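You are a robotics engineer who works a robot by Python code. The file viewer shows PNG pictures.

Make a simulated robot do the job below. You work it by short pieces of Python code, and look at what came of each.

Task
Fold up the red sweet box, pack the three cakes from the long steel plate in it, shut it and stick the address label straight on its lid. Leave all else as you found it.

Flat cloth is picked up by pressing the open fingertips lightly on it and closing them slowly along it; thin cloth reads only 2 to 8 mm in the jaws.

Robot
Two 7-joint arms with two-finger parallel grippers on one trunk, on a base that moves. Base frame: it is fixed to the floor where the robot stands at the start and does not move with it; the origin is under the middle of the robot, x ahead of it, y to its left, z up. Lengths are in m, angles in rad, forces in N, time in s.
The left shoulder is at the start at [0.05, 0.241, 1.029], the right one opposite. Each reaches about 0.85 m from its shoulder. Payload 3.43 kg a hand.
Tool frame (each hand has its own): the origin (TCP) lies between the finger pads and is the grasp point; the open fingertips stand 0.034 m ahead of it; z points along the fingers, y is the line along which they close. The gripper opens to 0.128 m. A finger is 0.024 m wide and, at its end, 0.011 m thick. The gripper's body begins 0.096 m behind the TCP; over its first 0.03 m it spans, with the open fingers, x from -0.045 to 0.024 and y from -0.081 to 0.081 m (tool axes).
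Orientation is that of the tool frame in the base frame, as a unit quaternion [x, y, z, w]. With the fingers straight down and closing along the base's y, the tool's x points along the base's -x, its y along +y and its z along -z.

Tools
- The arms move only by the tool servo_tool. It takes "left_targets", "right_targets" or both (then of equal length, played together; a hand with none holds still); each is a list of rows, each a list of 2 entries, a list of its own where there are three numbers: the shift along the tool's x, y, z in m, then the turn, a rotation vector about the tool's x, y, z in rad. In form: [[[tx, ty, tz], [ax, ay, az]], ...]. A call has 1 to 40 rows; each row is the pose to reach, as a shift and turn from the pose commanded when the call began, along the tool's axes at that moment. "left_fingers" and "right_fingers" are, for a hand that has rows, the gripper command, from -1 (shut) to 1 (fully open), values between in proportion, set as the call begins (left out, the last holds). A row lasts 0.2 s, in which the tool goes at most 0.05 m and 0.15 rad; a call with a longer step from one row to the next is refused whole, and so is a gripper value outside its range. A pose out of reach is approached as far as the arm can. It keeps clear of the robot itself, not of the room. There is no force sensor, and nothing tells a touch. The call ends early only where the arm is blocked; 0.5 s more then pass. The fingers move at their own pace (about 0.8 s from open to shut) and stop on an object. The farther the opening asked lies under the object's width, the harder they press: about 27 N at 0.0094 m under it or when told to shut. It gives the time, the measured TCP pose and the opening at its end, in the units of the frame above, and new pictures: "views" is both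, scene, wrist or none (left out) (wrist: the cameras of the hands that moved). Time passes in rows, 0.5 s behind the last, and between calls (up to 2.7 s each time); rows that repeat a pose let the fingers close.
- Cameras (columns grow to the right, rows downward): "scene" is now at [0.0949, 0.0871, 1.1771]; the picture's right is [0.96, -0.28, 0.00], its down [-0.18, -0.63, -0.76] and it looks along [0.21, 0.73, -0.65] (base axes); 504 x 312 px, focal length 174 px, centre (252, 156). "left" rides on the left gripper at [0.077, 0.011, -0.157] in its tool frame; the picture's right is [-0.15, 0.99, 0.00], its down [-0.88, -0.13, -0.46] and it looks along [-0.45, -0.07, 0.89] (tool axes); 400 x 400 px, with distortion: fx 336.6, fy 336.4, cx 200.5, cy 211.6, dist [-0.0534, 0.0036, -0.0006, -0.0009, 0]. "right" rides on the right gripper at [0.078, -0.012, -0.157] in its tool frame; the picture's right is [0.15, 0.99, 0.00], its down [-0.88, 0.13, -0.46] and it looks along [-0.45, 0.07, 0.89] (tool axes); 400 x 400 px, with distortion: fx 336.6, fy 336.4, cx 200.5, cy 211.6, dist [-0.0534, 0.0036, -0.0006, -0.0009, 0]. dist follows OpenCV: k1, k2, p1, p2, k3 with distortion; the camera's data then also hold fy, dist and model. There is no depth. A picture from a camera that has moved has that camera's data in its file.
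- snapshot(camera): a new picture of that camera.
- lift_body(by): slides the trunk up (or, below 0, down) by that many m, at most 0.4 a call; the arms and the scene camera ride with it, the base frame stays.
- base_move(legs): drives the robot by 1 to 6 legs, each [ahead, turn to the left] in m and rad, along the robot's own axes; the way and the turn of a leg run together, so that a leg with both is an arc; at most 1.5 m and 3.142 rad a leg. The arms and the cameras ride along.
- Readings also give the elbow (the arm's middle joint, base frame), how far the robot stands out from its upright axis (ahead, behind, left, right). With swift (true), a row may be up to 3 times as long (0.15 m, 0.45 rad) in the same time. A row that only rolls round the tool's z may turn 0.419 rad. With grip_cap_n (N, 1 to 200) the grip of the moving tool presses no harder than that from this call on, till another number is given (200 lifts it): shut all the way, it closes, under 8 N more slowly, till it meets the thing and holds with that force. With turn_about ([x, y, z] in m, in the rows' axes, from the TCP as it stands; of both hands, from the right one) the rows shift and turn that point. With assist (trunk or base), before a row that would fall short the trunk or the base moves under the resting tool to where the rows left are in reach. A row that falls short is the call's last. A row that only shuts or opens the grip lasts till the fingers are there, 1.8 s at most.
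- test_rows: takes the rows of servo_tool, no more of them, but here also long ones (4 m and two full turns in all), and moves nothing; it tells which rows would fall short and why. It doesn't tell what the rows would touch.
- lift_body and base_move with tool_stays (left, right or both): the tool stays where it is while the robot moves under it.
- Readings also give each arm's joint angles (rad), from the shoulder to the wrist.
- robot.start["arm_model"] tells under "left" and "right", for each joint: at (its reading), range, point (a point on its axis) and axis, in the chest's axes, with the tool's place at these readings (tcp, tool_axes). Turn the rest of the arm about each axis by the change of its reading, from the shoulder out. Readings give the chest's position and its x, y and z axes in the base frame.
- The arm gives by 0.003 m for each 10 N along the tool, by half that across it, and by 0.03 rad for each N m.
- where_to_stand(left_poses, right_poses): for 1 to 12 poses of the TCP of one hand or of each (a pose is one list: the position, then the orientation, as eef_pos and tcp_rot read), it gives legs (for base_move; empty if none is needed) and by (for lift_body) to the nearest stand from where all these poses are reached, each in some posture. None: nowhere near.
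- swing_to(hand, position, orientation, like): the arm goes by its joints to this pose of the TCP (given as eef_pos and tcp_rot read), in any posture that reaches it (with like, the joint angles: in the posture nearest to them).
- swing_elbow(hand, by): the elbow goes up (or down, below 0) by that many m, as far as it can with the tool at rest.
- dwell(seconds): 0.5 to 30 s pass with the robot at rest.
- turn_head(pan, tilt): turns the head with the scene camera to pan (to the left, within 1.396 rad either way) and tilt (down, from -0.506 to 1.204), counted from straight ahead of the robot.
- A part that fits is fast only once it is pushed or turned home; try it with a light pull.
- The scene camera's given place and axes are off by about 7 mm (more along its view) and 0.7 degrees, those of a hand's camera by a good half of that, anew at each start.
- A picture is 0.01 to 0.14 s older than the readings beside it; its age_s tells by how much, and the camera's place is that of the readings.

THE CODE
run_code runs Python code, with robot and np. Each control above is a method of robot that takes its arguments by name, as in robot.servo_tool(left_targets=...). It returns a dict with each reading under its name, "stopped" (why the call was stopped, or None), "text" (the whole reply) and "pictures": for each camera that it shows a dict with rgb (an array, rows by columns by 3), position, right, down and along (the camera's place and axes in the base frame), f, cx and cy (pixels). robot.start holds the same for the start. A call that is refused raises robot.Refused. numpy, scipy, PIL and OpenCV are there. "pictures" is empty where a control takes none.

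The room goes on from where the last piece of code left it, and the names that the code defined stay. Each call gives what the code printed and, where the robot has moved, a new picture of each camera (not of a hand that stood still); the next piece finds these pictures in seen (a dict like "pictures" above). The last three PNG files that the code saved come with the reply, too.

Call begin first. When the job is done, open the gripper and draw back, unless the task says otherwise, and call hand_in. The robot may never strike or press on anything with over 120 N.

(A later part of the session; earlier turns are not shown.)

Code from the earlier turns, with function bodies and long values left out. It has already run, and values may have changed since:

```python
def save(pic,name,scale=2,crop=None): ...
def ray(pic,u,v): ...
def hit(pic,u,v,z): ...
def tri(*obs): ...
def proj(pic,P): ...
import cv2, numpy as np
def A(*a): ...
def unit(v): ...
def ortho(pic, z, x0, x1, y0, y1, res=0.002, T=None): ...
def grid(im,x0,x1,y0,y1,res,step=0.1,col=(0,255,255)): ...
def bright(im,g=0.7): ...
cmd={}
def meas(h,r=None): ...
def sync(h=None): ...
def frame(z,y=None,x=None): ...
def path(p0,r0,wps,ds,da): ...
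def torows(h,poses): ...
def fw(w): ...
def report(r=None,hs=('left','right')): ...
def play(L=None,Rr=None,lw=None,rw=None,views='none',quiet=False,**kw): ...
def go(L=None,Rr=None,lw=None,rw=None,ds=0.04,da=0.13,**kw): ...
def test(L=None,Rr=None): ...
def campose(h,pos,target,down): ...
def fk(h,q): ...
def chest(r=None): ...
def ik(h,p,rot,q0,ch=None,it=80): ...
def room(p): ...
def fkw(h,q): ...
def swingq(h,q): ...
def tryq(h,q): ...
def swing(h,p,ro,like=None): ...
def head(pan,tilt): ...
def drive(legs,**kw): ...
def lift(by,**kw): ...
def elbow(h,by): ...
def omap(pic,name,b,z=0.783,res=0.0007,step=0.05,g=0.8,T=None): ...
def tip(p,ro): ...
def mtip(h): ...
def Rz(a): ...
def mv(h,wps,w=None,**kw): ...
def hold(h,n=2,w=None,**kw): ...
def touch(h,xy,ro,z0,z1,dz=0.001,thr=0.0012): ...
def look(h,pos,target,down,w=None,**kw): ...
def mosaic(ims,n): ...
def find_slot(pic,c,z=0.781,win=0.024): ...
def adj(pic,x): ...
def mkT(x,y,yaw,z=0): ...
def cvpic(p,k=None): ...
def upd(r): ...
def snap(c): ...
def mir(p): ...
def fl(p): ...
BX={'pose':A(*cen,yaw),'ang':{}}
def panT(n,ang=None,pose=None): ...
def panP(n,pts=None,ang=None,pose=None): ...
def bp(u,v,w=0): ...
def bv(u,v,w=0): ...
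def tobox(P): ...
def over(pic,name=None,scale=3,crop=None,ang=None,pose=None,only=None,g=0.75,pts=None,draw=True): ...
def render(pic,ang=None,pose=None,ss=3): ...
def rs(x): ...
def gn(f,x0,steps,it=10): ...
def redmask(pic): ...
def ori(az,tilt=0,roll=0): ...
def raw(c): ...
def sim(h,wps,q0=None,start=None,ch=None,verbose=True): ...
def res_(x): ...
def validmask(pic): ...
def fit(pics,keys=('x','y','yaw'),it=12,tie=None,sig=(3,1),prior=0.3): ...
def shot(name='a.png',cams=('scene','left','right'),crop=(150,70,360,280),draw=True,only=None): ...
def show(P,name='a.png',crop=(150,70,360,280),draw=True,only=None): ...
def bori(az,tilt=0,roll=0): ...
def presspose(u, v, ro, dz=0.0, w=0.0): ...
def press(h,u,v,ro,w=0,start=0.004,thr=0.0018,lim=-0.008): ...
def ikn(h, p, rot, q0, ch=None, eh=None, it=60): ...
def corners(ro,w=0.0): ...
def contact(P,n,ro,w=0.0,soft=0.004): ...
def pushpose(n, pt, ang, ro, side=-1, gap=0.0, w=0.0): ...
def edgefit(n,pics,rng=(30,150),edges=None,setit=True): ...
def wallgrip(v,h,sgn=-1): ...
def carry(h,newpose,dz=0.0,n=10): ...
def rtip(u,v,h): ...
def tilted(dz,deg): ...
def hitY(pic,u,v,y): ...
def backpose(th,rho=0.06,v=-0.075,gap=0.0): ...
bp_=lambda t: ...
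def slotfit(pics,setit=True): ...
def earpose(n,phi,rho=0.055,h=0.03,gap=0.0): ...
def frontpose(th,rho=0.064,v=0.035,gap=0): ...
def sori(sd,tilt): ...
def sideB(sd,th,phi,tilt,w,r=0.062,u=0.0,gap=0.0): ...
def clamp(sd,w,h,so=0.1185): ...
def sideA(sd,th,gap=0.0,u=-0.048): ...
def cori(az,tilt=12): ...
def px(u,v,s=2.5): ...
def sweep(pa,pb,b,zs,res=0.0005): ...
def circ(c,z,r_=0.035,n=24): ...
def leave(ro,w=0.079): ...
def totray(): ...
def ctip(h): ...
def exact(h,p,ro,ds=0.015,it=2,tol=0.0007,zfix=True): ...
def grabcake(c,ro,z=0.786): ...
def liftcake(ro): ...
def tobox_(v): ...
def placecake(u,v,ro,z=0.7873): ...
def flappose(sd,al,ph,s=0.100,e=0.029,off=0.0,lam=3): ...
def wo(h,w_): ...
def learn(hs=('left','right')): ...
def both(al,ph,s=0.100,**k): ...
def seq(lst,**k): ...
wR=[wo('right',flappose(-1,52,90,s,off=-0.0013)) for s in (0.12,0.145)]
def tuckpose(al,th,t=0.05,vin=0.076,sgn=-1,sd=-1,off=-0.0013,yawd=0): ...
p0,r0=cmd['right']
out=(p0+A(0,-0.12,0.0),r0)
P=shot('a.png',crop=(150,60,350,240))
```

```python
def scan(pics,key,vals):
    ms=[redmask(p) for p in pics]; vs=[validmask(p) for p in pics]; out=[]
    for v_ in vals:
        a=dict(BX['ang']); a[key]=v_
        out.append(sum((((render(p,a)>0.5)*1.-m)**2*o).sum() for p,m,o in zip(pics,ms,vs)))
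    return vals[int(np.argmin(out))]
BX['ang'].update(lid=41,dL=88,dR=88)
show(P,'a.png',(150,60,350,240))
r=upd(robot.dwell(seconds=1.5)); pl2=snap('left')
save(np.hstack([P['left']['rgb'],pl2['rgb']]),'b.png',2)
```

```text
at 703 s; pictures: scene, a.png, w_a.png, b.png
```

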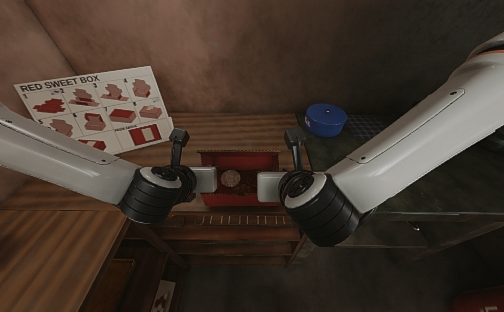

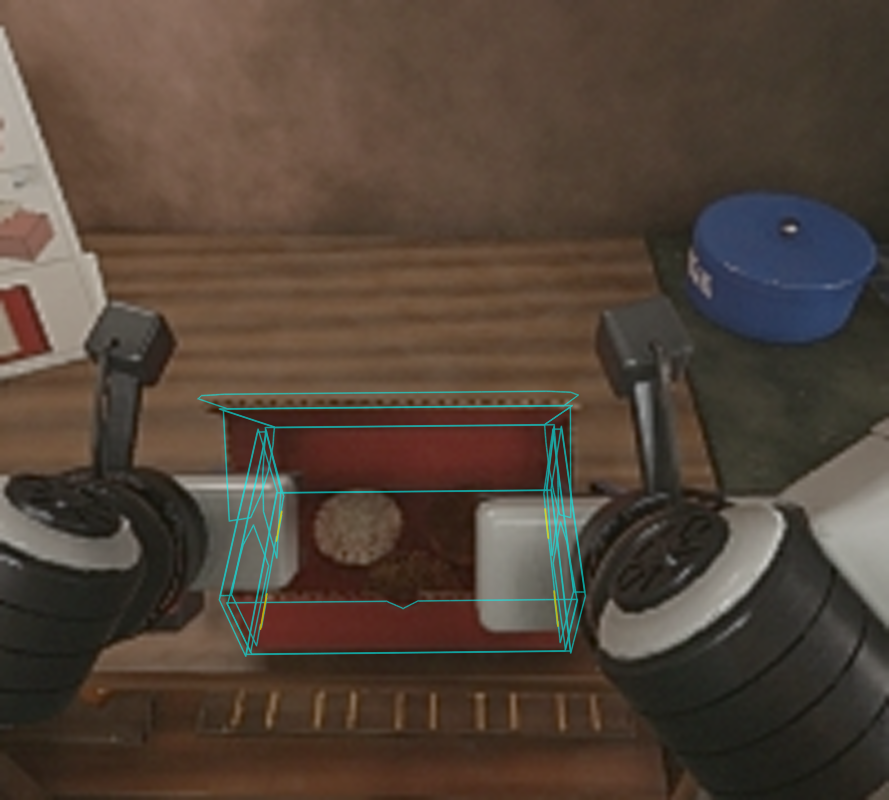

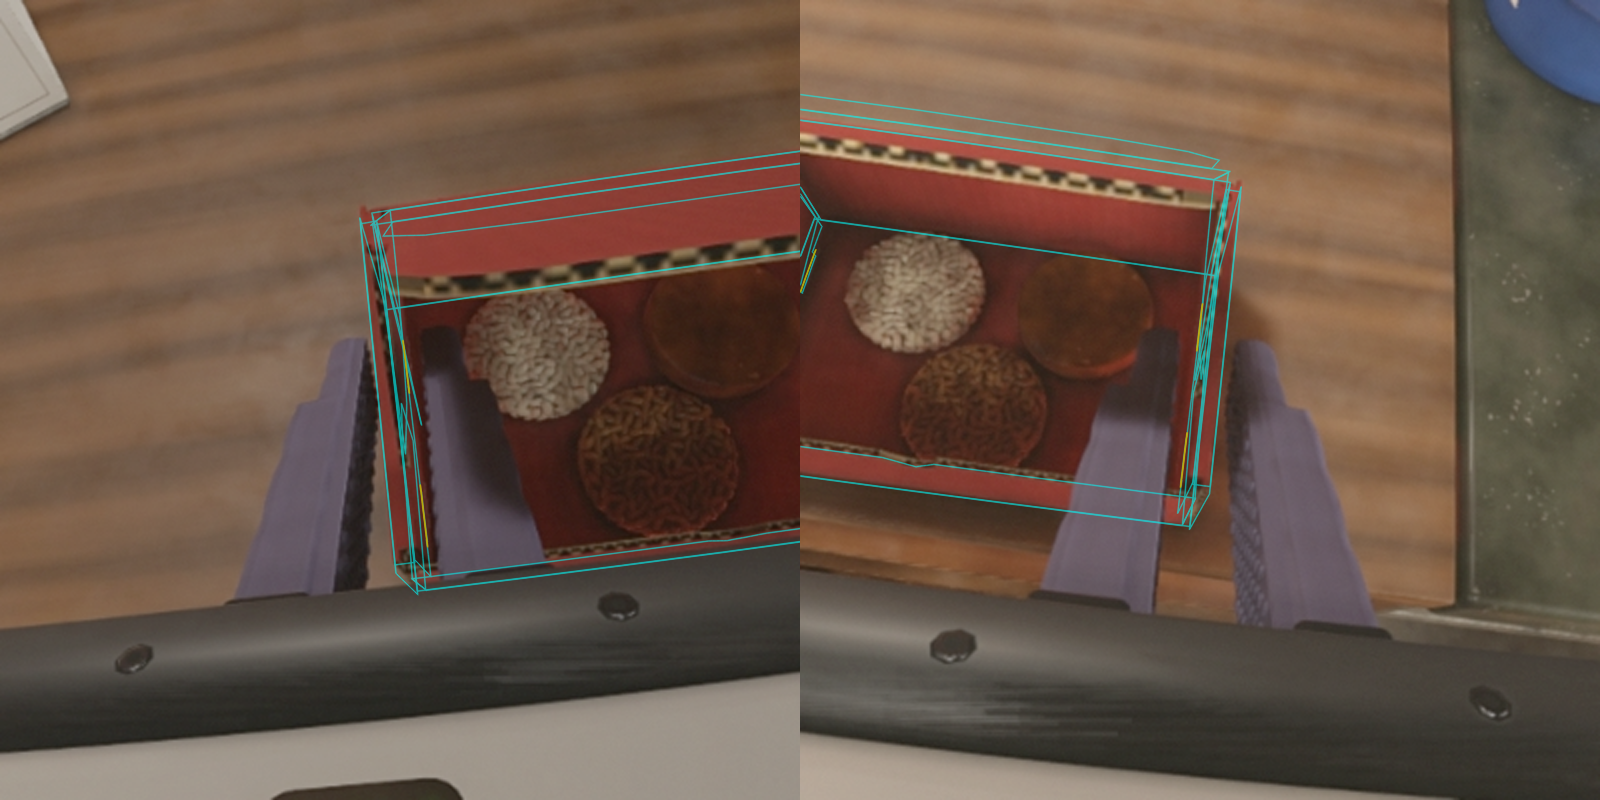

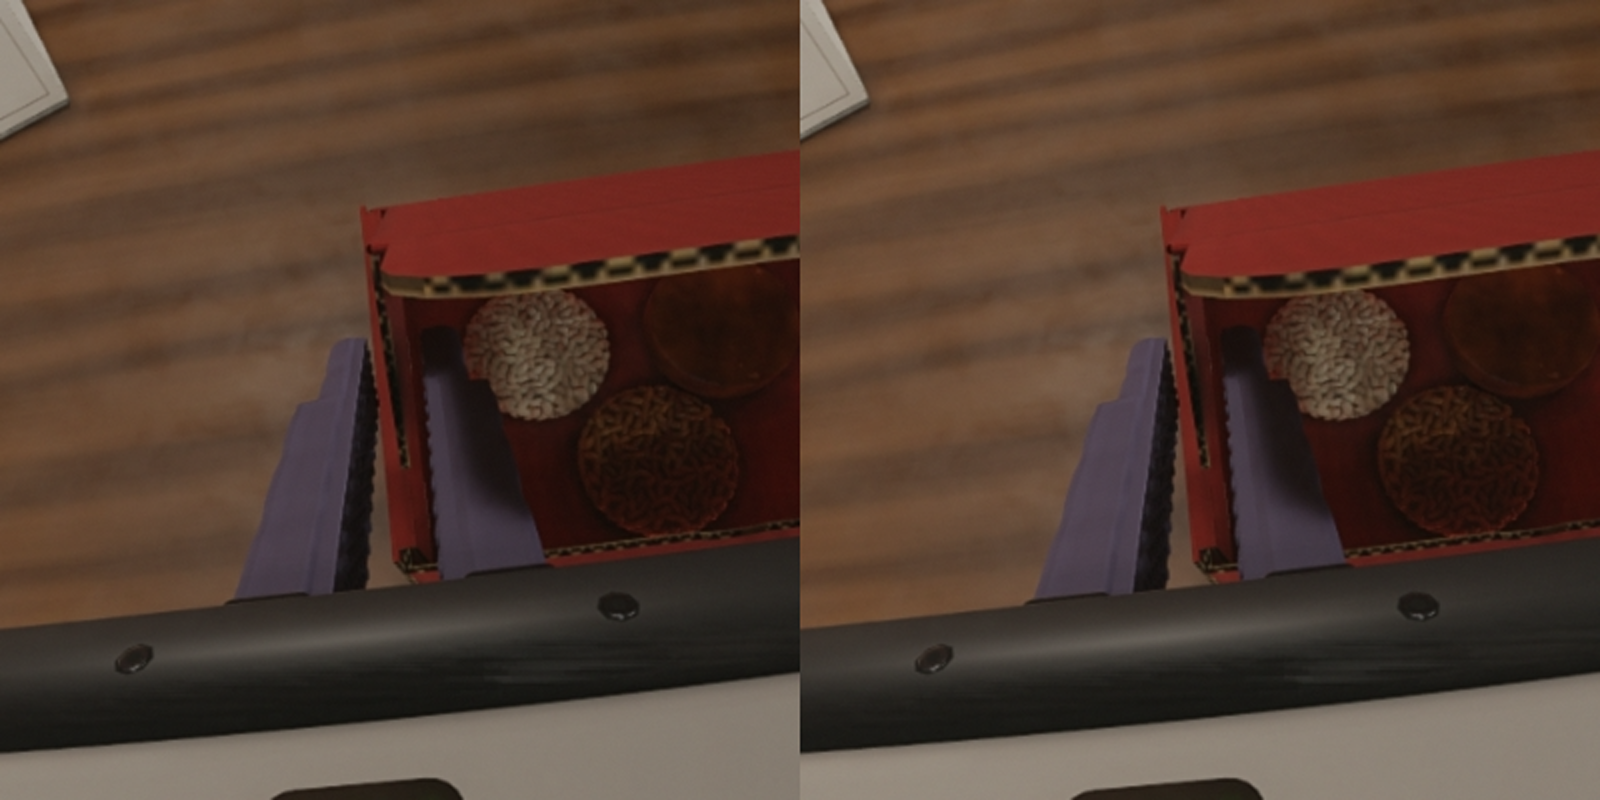

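```python
BX['ang'].update(lid=43)
hold('left',1,w=0.03,quiet=True)
mv('left',[wo('left',flappose(1,52,90,0.13,off=-0.0013))],ds=0.015)
drive([[-0.13,0]])
P=shot('a.png',crop=(150,60,350,240))
```

```text
L p [0.4577 0.3549 0.9444] err mm [ 0.3 -0.7  1.1] rot err [-0.001  0.003 -0.002] w 0.03 elb [0.317, 0.607, 1.264] q [2.01, 0.56, -2.23, 2.46, -2.46, 1.35, 2.11]
base [-0.1121  0.2133  0.003 ] None
at 706 s; pictures: scene, right, left, a.png, w_a.png
```

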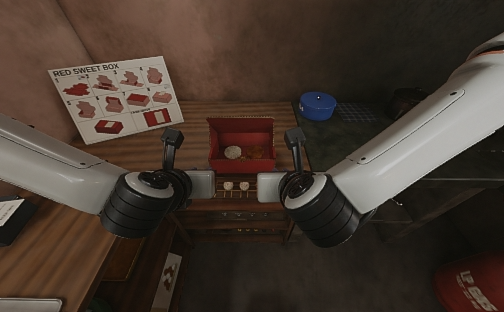

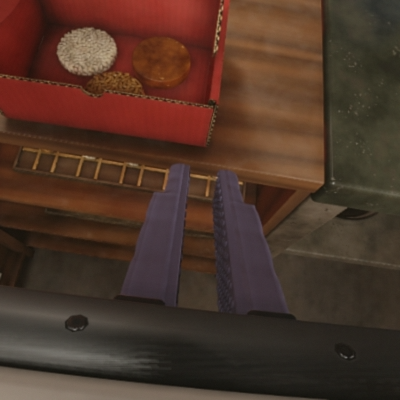

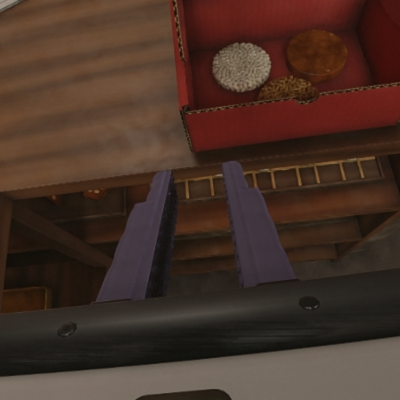

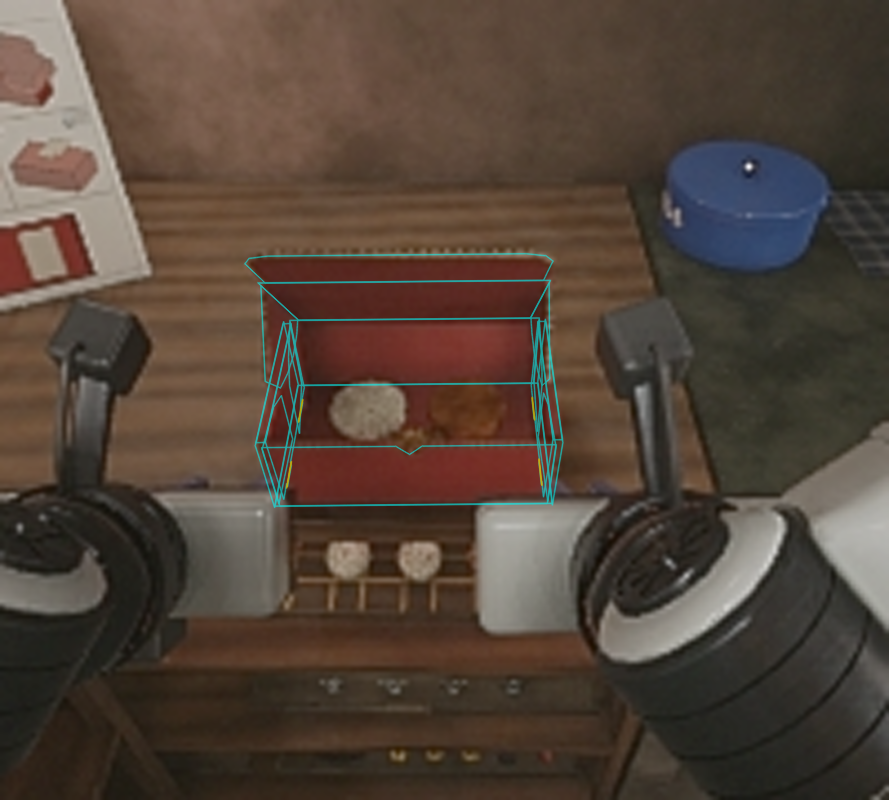

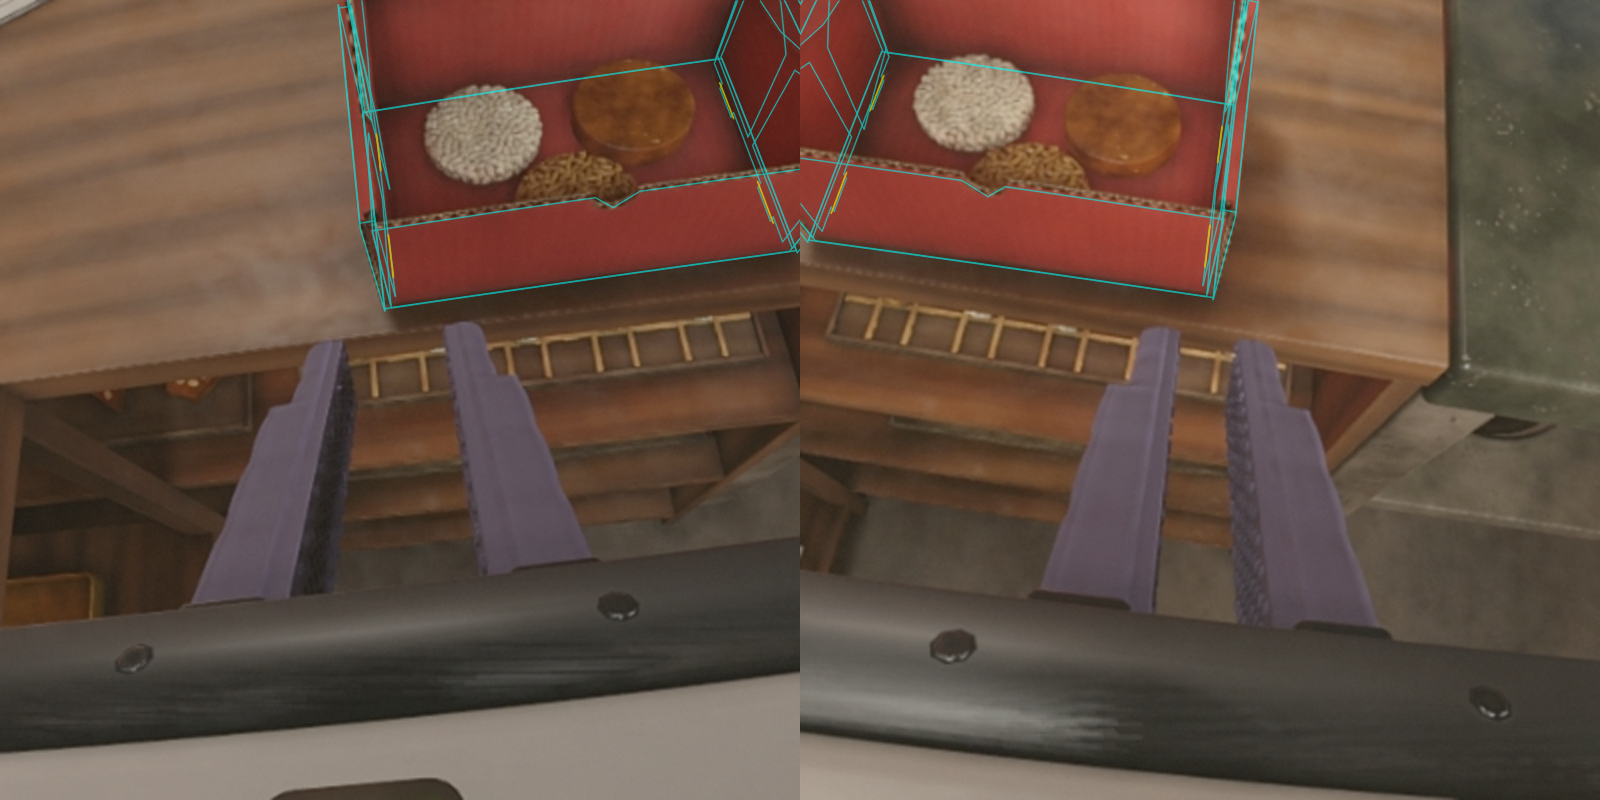

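```python
def sideo(tilt,roll):  # right hand pointing +v with tilt from vertical; roll: 0 camera up, 90 camera toward +u
    t=np.radians(tilt); z=A(0,np.sin(t),-np.cos(t)); up=A(0,np.cos(t),np.sin(t)); r_=np.radians(roll)
    return frame(z,x=up*np.cos(r_)+A(1,0,0)*np.sin(r_))
oS=frame((0,-np.sin(np.radians(30)),-np.cos(np.radians(30))),x=(1,0,0))
wl=[tip((0.42,0.42,0.96),ori(0,20)),tip((0.44,0.46,0.96),oS)]
wr=[tip((0.42,0.08,0.96),ori(0,20)),tip((0.42,0.05,0.97),sideo(30,90)),tip((0.38,0.07,1.0),sideo(70,110)),tip((0.345,0.09,1.0),sideo(90,139))]
ql=sim('left',wl); qr=sim('right',wr)
c0,C0=chest(); d=A(0.13,0,0); ch=(c0+d,C0)
print('after drive')
sim('left',[tip(bp(0.11,0.1,0.14),oS),tip(bp(0.105,0.0,0.04),oS),tip(bp(0.0925,0,0.04),oS)],q0=ql,ch=ch,start=(wl[-1][0]+d,wl[-1][1]))
sim('right',[tuckpose(43,0,vin=0.14),tuckpose(43,0),tuckpose(43,30),tuckpose(43,60),tuckpose(43,95),tuckpose(43,95,vin=0.15)],q0=qr,ch=ch,start=(wr[-1][0]+d,wr[-1][1]))
print(tuckpose(43,0)[0],tuckpose(43,0)[1].as_matrix().round(2),sideo(90,139).as_matrix().round(2))
```

```text
sim l [ 2.19  0.7  -2.2   1.85 -1.47  1.09  1.06] err 0.0001 min|q6| 1.03 elb [0.14 0.64 1.29] wr [0.33 0.42 1.21]
  sim l [ 1.87  0.82 -1.98  1.2  -0.8   1.33  0.23] err 0.0000 min|q6| 1.08 elb [0.15 0.67 1.22] wr [0.44 0.6  1.19]
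  sim r [ 2.13  0.53 -2.1   1.81 -1.48  1.12  1.21] err 0.0000 min|q6| 1.08 elb [ 0.18 -0.17  1.3 ] wr [0.33 0.08 1.21]
  sim r [ 1.87  0.8  -1.89  1.42 -0.89  1.23  0.49] err 0.0000 min|q6| 1.10 elb [ 0.16 -0.23  1.22] wr [ 0.42 -0.09  1.2 ]
  sim r [ 1.52  1.07 -1.71  1.5  -0.31  1.1   0.32] err 0.0000 min|q6| 1.10 elb [ 0.1  -0.29  1.15] wr [ 0.38 -0.18  1.09]
  sim r [ 1.3   1.1  -1.71  1.55  0.07  1.12  0.43] err 0.0000 min|q6| 1.11 elb [ 0.09 -0.29  1.11] wr [ 0.35 -0.18  1.  ]
after drive
  sim l [ 1.72  0.45 -1.95  0.88 -0.75  1.26  0.25] err 0.0000 min|q6| 1.26 elb [0.35 0.58 1.19] wr [0.63 0.49 1.16]
  sim l [ 1.54  0.24 -1.97  0.8  -0.78  1.05  0.3 ] err 0.0000 min|q6| 1.05 elb [0.37 0.51 1.14] wr [0.63 0.39 1.06]
  sim l [ 1.56  0.29 -1.98  0.92 -0.79  1.    0.35] err 0.0000 min|q6| 1.00 elb [0.37 0.53 1.15] wr [0.62 0.39 1.06]
  sim r [ 1.31  1.08 -1.71  1.6   0.07  1.06  0.45] err 0.0002 min|q6| 1.06 elb [ 0.23 -0.29  1.11] wr [ 0.48 -0.16  1.01]
  sim r [ 1.31  0.97 -1.7   1.67  0.09  0.88  0.43] err 0.0000 min|q6| 0.88 elb [ 0.25 -0.27  1.11] wr [ 0.47 -0.1   1.01]
  sim r [ 1.16  0.99 -1.58  1.69  0.01  0.87 -0.09] err 0.0001 min|q6| 0.87 elb [ 0.24 -0.28  1.08] wr [ 0.46 -0.1   0.99]
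  sim r [ 1.02  0.97 -1.46  1.65 -0.08  0.89 -0.6 ] err 0.0001 min|q6| 0.87 elb [ 0.23 -0.27  1.06] wr [ 0.46 -0.1   0.96]
  sim r [ 0.89  0.89 -1.33  1.53 -0.19  0.95 -1.18] err 0.0001 min|q6| 0.89 elb [ 0.24 -0.26  1.03] wr [ 0.47 -0.1   0.93]
  sim r [ 0.88  1.   -1.3   1.45 -0.16  1.14 -1.2 ] err 0.0000 min|q6| 0.99 elb [ 0.21 -0.28  1.04] wr [ 0.47 -0.17  0.93]
[0.474  0.1408 1.0066] [[ 0.66 -0.75 -0.  ]
 [ 0.   -0.    1.  ]
 [-0.75 -0.66  0.  ]] [[ 0.66 -0.75  0.  ]
 [ 0.    0.    1.  ]
 [-0.75 -0.66  0.  ]]
at 706 s; pictures: none, as the robot has not moved
```

```python
go(L=wl,Rr=wr,lw=0.06,rw=0.035)
drive([[0.13,0]])
P=shot('a.png',crop=(150,60,350,240))
```

```text
L p [0.4437 0.4771 0.9886] err mm [ 3.7  0.1 -0.8] rot err [ 0.    -0.    -0.002] w 0.06 elb [0.152, 0.672, 1.21] q [1.82, 0.83, -1.9, 1.19, -0.85, 1.36, 0.25]
R p [0.347  0.0569 0.9993] err mm [ 2.   0.9 -0.7] rot err [ 0.001 -0.001 -0.007] w 0.035 elb [0.093, -0.295, 1.113] q [1.29, 1.1, -1.7, 1.56, 0.07, 1.11, 0.43]
base [0.0135 0.2133 0.006 ] None
at 712 s; pictures: scene, right, left, a.png, w_a.png
```

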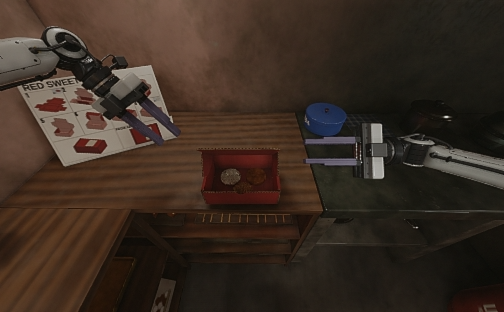

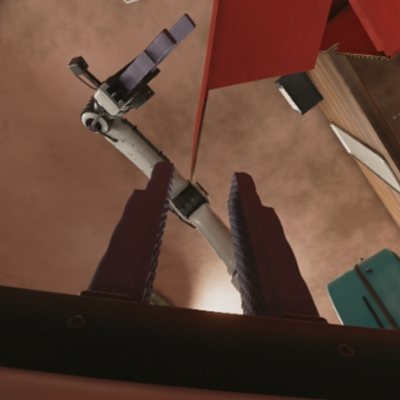

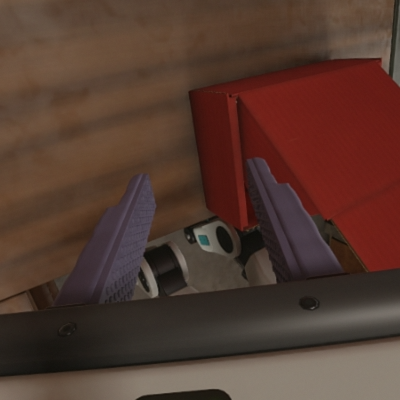

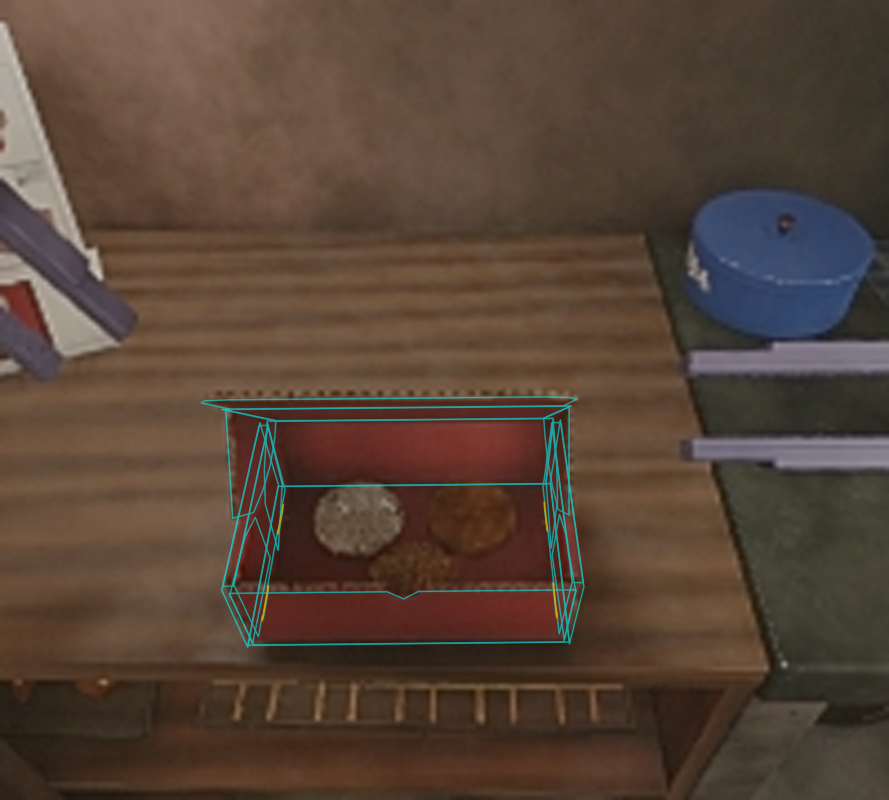

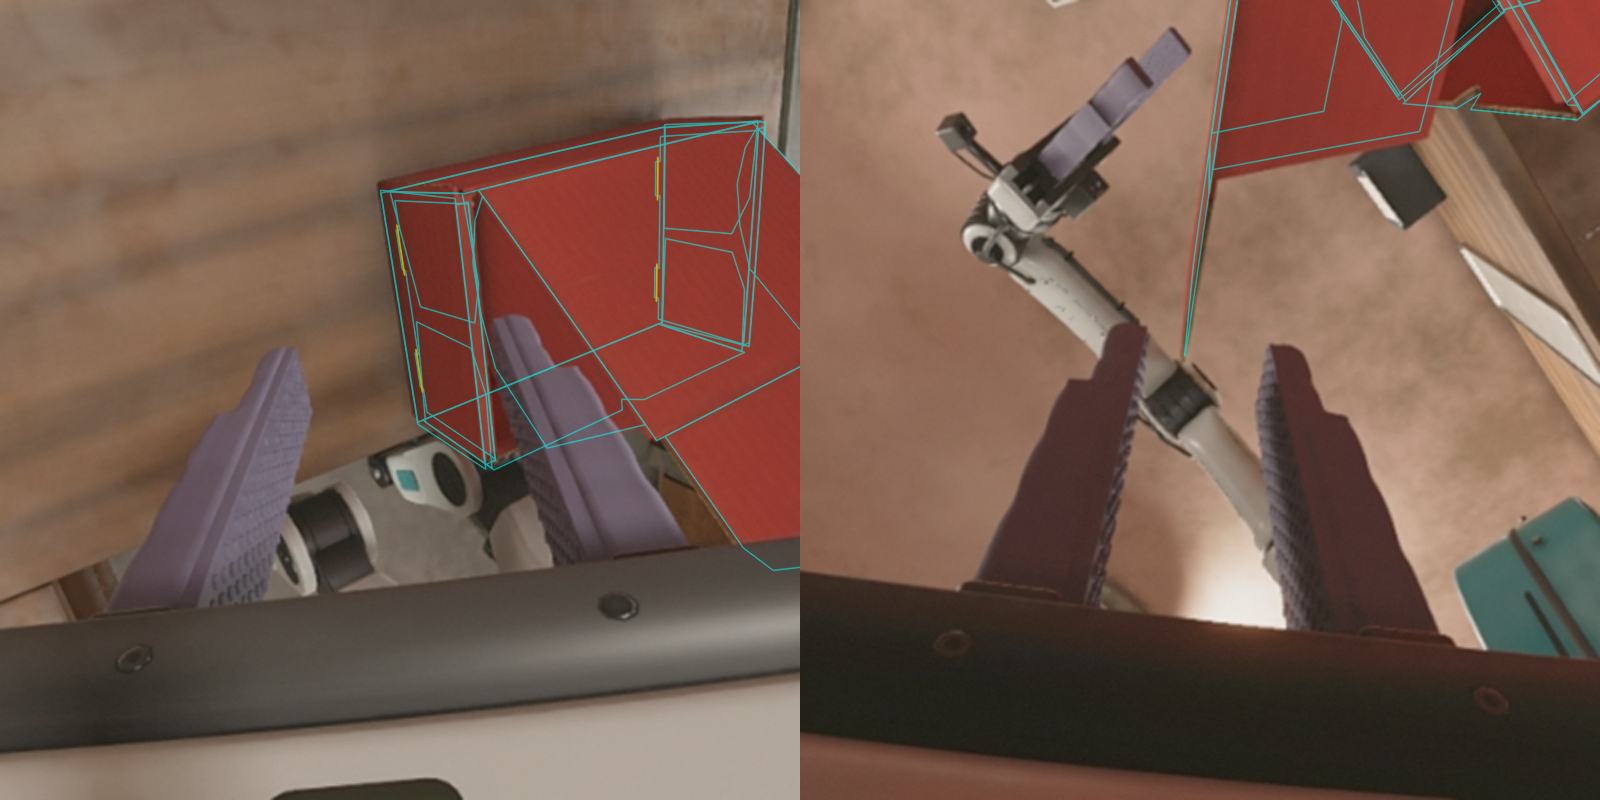

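```python
BX['pose']=A(0.5245,0.2505,0.004)
mv('left',[tip(bp(0.11,0.15,0.16),oS),tip(bp(0.11,0.06,0.10),oS),tip(bp(0.105,0.0,0.042),oS)],ds=0.03,quiet=True)
exact('left',bp(0.100,0,0.042),oS); report(hs=['left'])
mv('right',tuckpose(43,0,vin=0.125),ds=0.02)
P=shot('a.png',crop=(150,60,350,240))
```

```text
exact left err mm [-0.   0.7 -1.6]
L p [0.6246 0.2686 0.8516] err mm [ 1.4  0.5 -0.9] rot err [-0.001  0.002 -0.002] w 0.06 elb [0.368, 0.522, 1.134] q [1.51, 0.27, -1.87, 0.84, -0.89, 1.06, 0.35]
R p [0.4759 0.0903 1.0084] err mm [ 0.8 -1.   1.8] rot err [-0.001  0.003  0.003] w 0.035 elb [0.23, -0.284, 1.109] q [1.3, 1.06, -1.68, 1.61, 0.06, 1.03, 0.46]
at 716 s; pictures: scene, right, left, a.png, w_a.png
```

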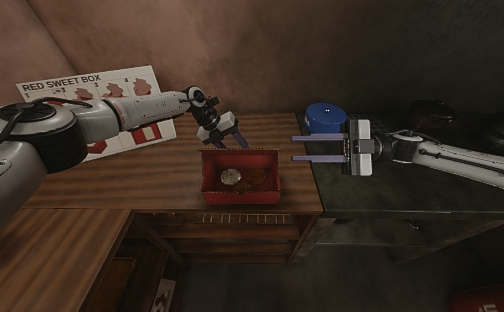

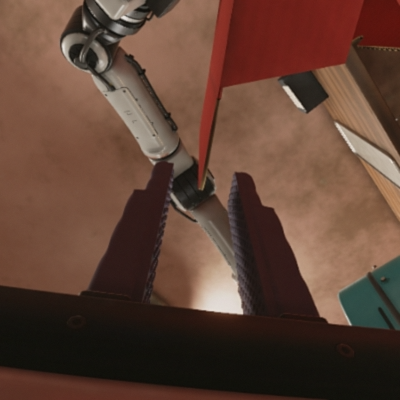

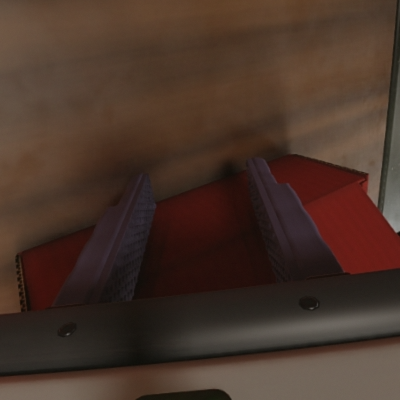

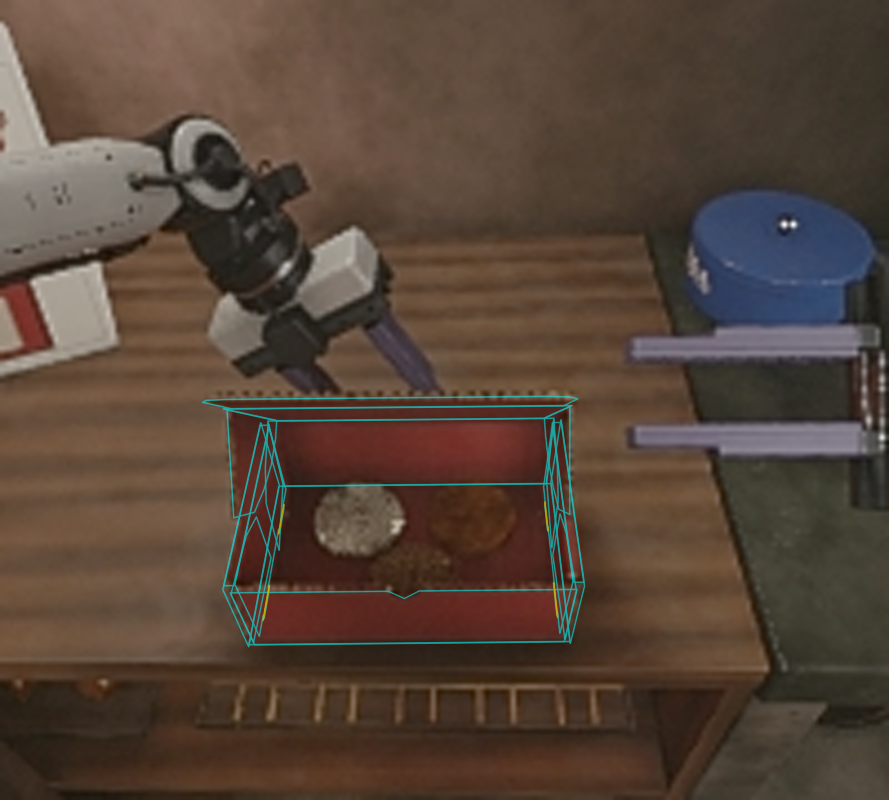

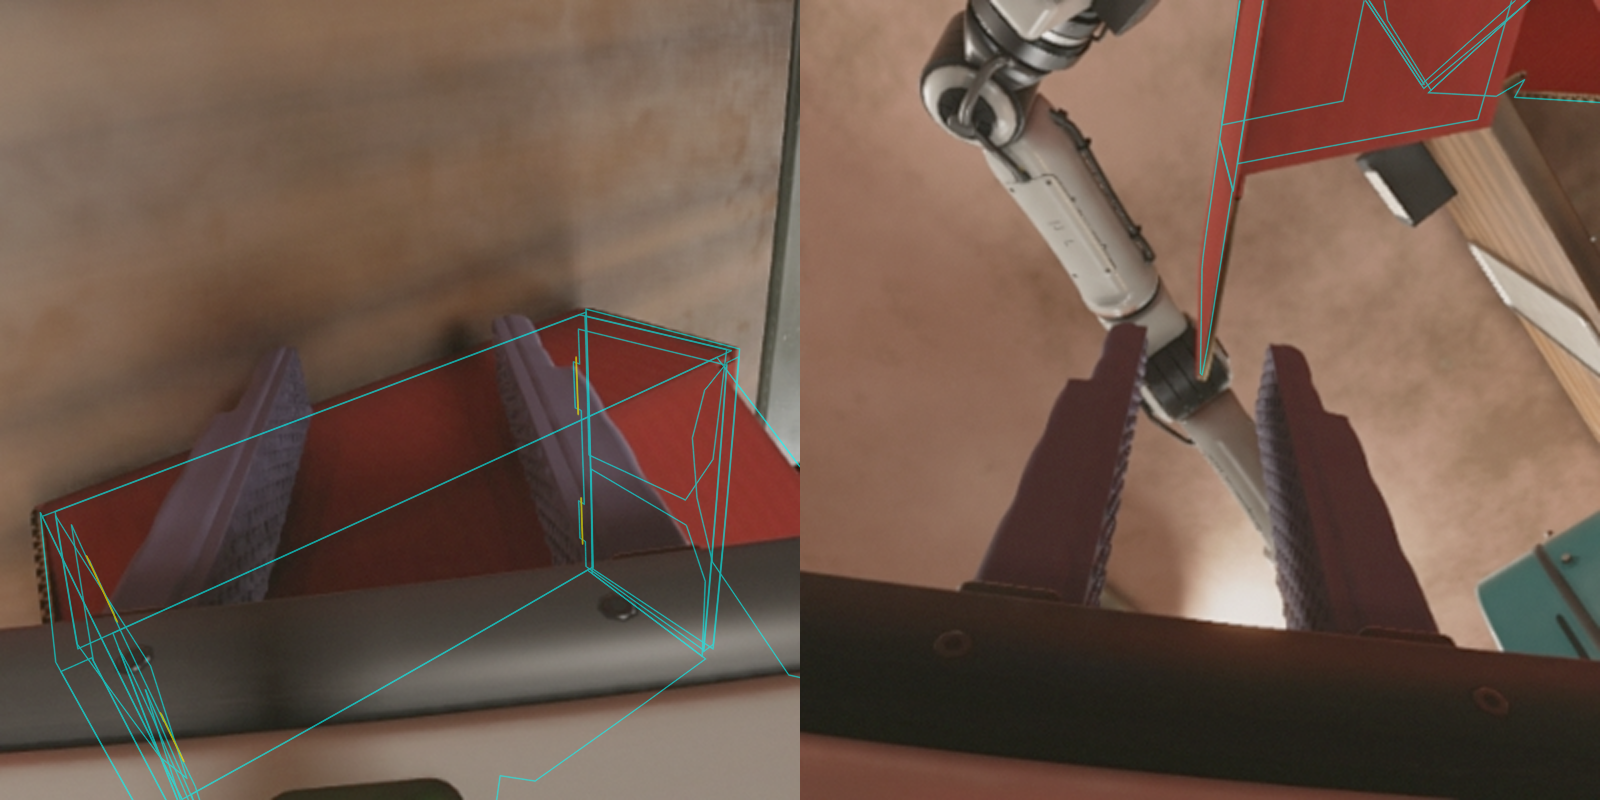

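```python
exact('left',bp(0.0935,0,0.042),oS)
AL=43.5
learn(['right'])
mv('right',wo('right',tuckpose(AL,0,t=0.054,vin=0.072)),ds=0.015,w=0.022); learn(['right'])
pa=snap('right')
mv('right',wo('right',tuckpose(AL,0,t=0.054,vin=0.072)),w=0.008,quiet=True)
hold('right',1,w=0.0,grip_cap_n=20)
mv('right',[wo('right',tuckpose(AL,th,t=0.054,vin=0.072)) for th in range(5,46,5)])
BX['ang'].update(lid=AL,T=45)
P=shot('a.png',crop=(150,60,350,240))
```

```text
exact left err mm [0.4 0.5 0.4]
right off [-0.8  1.  -1.8]
R p [0.4716 0.1445 1.0087] err mm [ 1.4 -0.8  2.1] rot err [ 0.001  0.003 -0.   ] w 0.0219 elb [0.25, -0.271, 1.103] q [1.28, 0.97, -1.66, 1.68, 0.06, 0.87, 0.44]
right off [-1.4  0.8 -2.1]
R p [0.4716 0.1447 1.0066] err mm [ 2.1 -0.4  0.3] rot err [ 0.005  0.001 -0.002] w 0.0021 elb [0.25, -0.272, 1.105] q [1.27, 0.98, -1.66, 1.68, 0.07, 0.87, 0.44]
R p [0.4527 0.1431 0.9704] err mm [ 2.2 -1.9  0.8] rot err [-0.001  0.007  0.004] w 0.0024 elb [0.234, -0.275, 1.067] q [1.06, 0.98, -1.49, 1.69, -0.06, 0.87, -0.34]
at 723 s; pictures: scene, right, left, a.png, w_a.png
```

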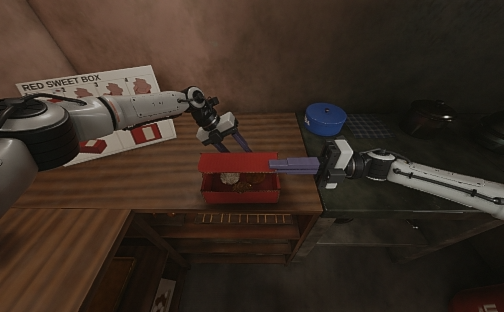

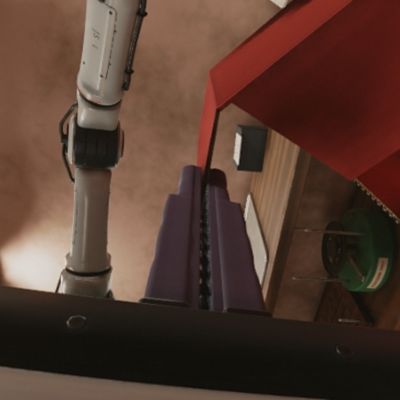

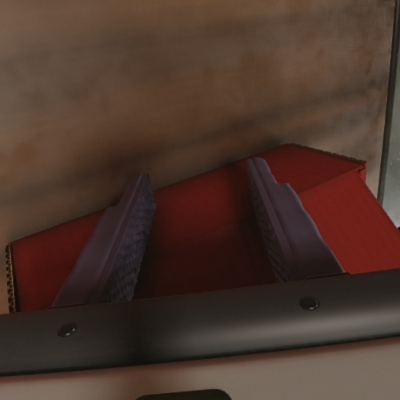

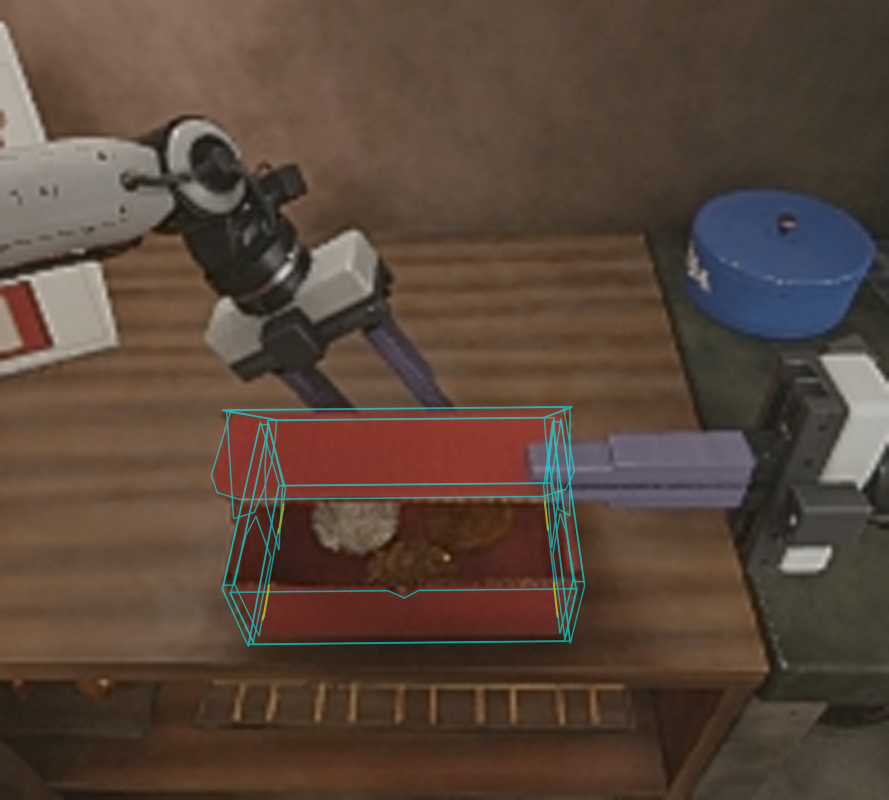

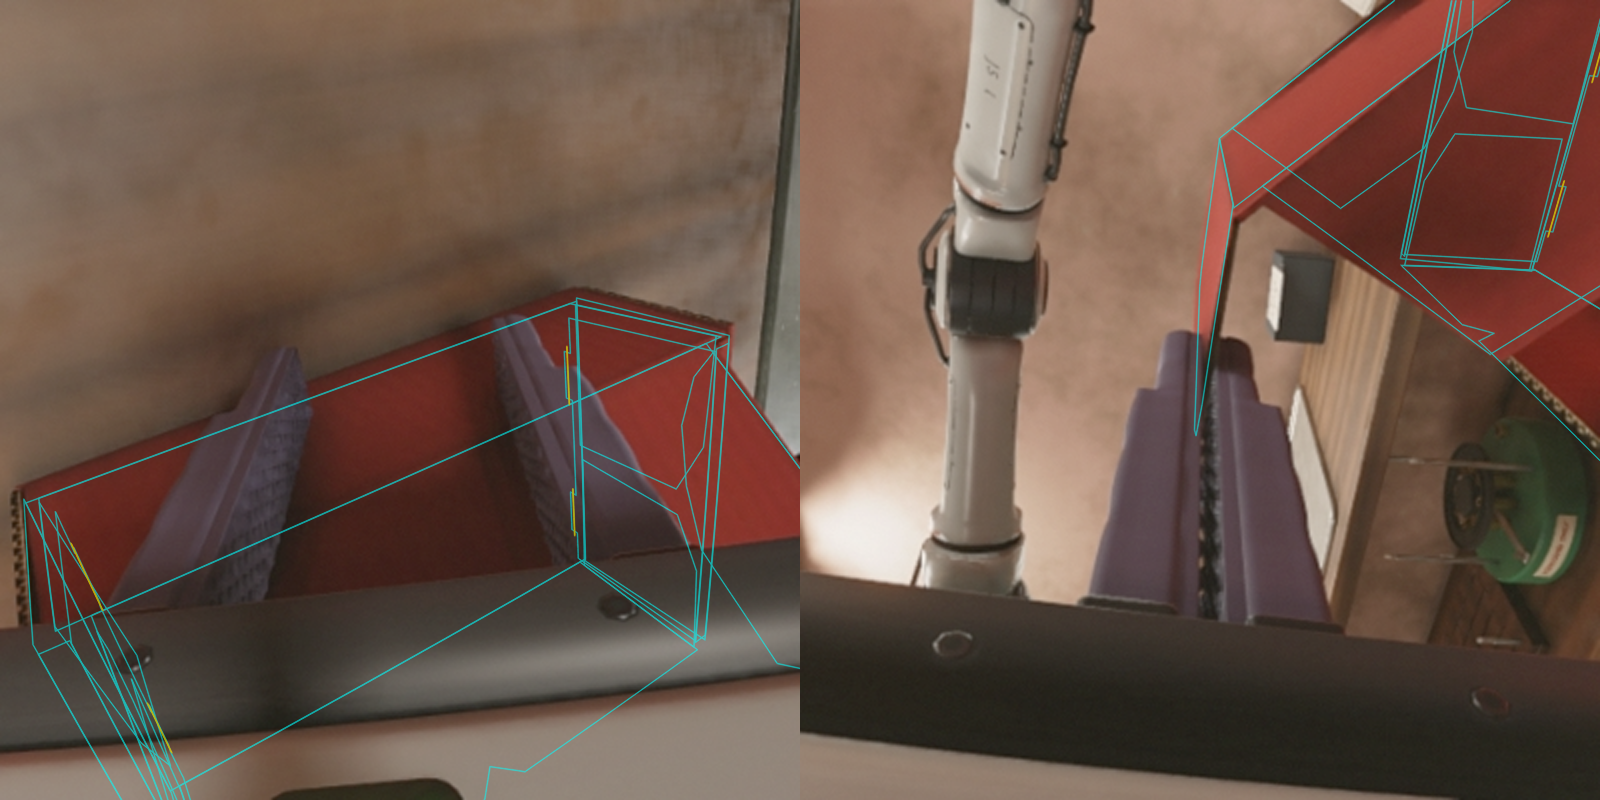

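```python
mv('right',[wo('right',tuckpose(AL+0.5,th,t=0.054,vin=0.072)) for th in range(50,86,5)])
BX['ang'].update(lid=AL+0.5,T=85)
P=shot('a.png',crop=(150,60,350,240))
```

```text
R p [0.4609 0.1444 0.9328] err mm [ 1.4 -0.7  0. ] rot err [0.002 0.005 0.005] w 0.0023 elb [0.231, -0.258, 1.033] q [0.89, 0.9, -1.34, 1.57, -0.18, 0.93, -1.03]
at 725 s; pictures: scene, right, a.png, w_a.png
```

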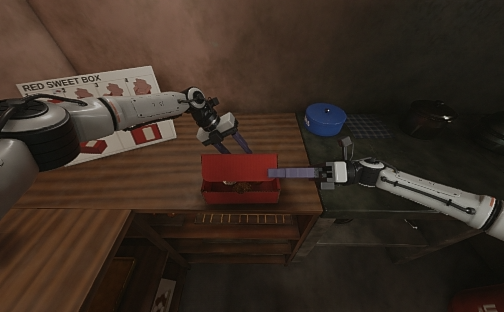

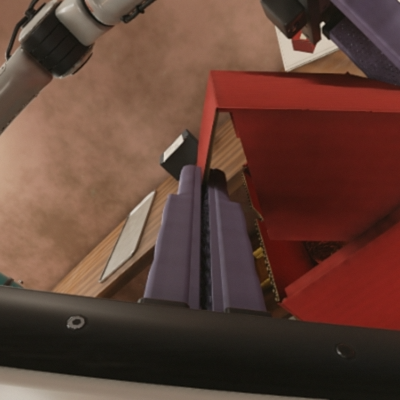

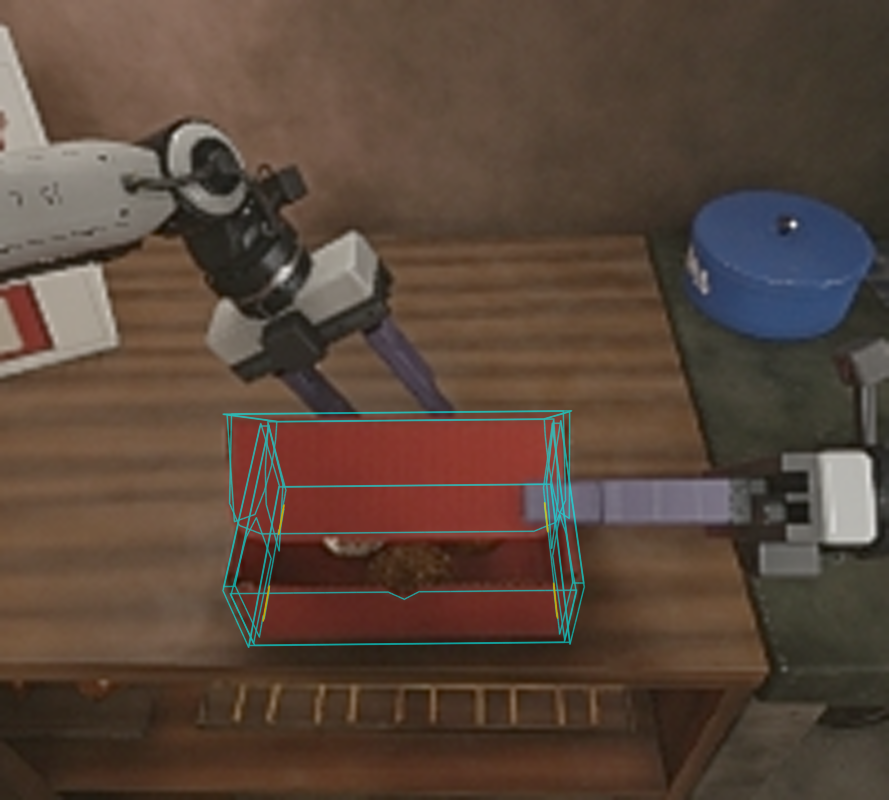

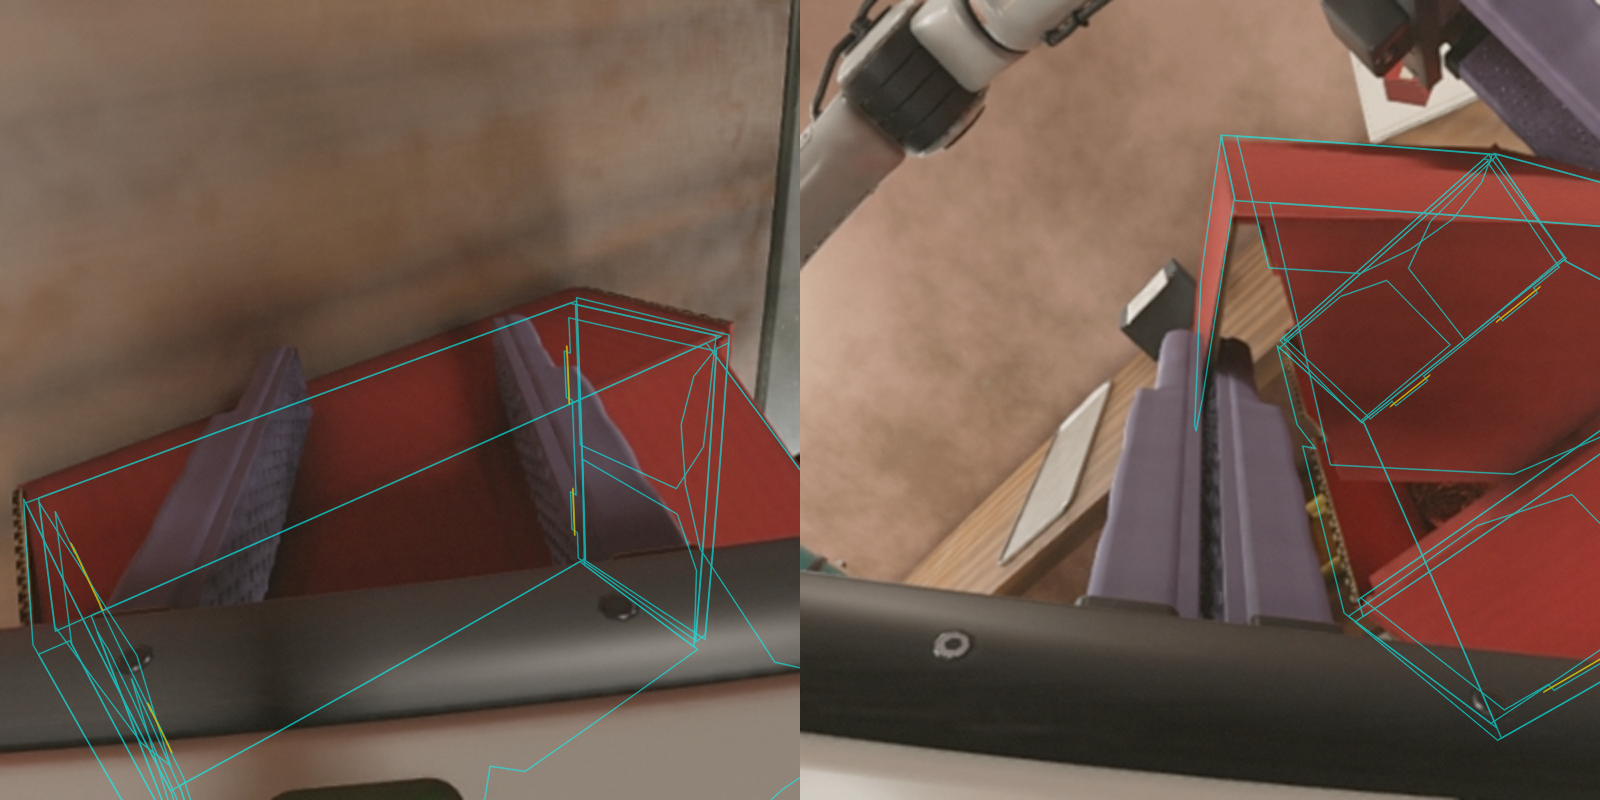

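```python
mv('right',[wo('right',tuckpose(AL+0.5,th,t=0.054,vin=0.072)) for th in (88,90,92)],quiet=True); pa=snap('right')
mv('right',[wo('right',tuckpose(AL,th,t=0.054,vin=0.072)) for th in range(87,49,-6)],quiet=True)
hold('right',1,w=0.022,grip_cap_n=200,quiet=True)
mv('right',wo('right',tuckpose(AL,51,t=0.054,vin=0.135)),ds=0.02)
BX['ang'].update(lid=AL,T=50)
P=shot('a.png',crop=(150,60,350,240)); save(pa,'b.png',2)
```

```text
R p [0.4523 0.0806 0.964 ] err mm [ 1.7 -1.4  0. ] rot err [ 0. -0. -0.] w 0.0219 elb [0.209, -0.291, 1.076] q [1.03, 1.09, -1.46, 1.62, -0.06, 1.04, -0.46]
at 730 s; pictures: scene, right, a.png, w_a.png, b.png
```

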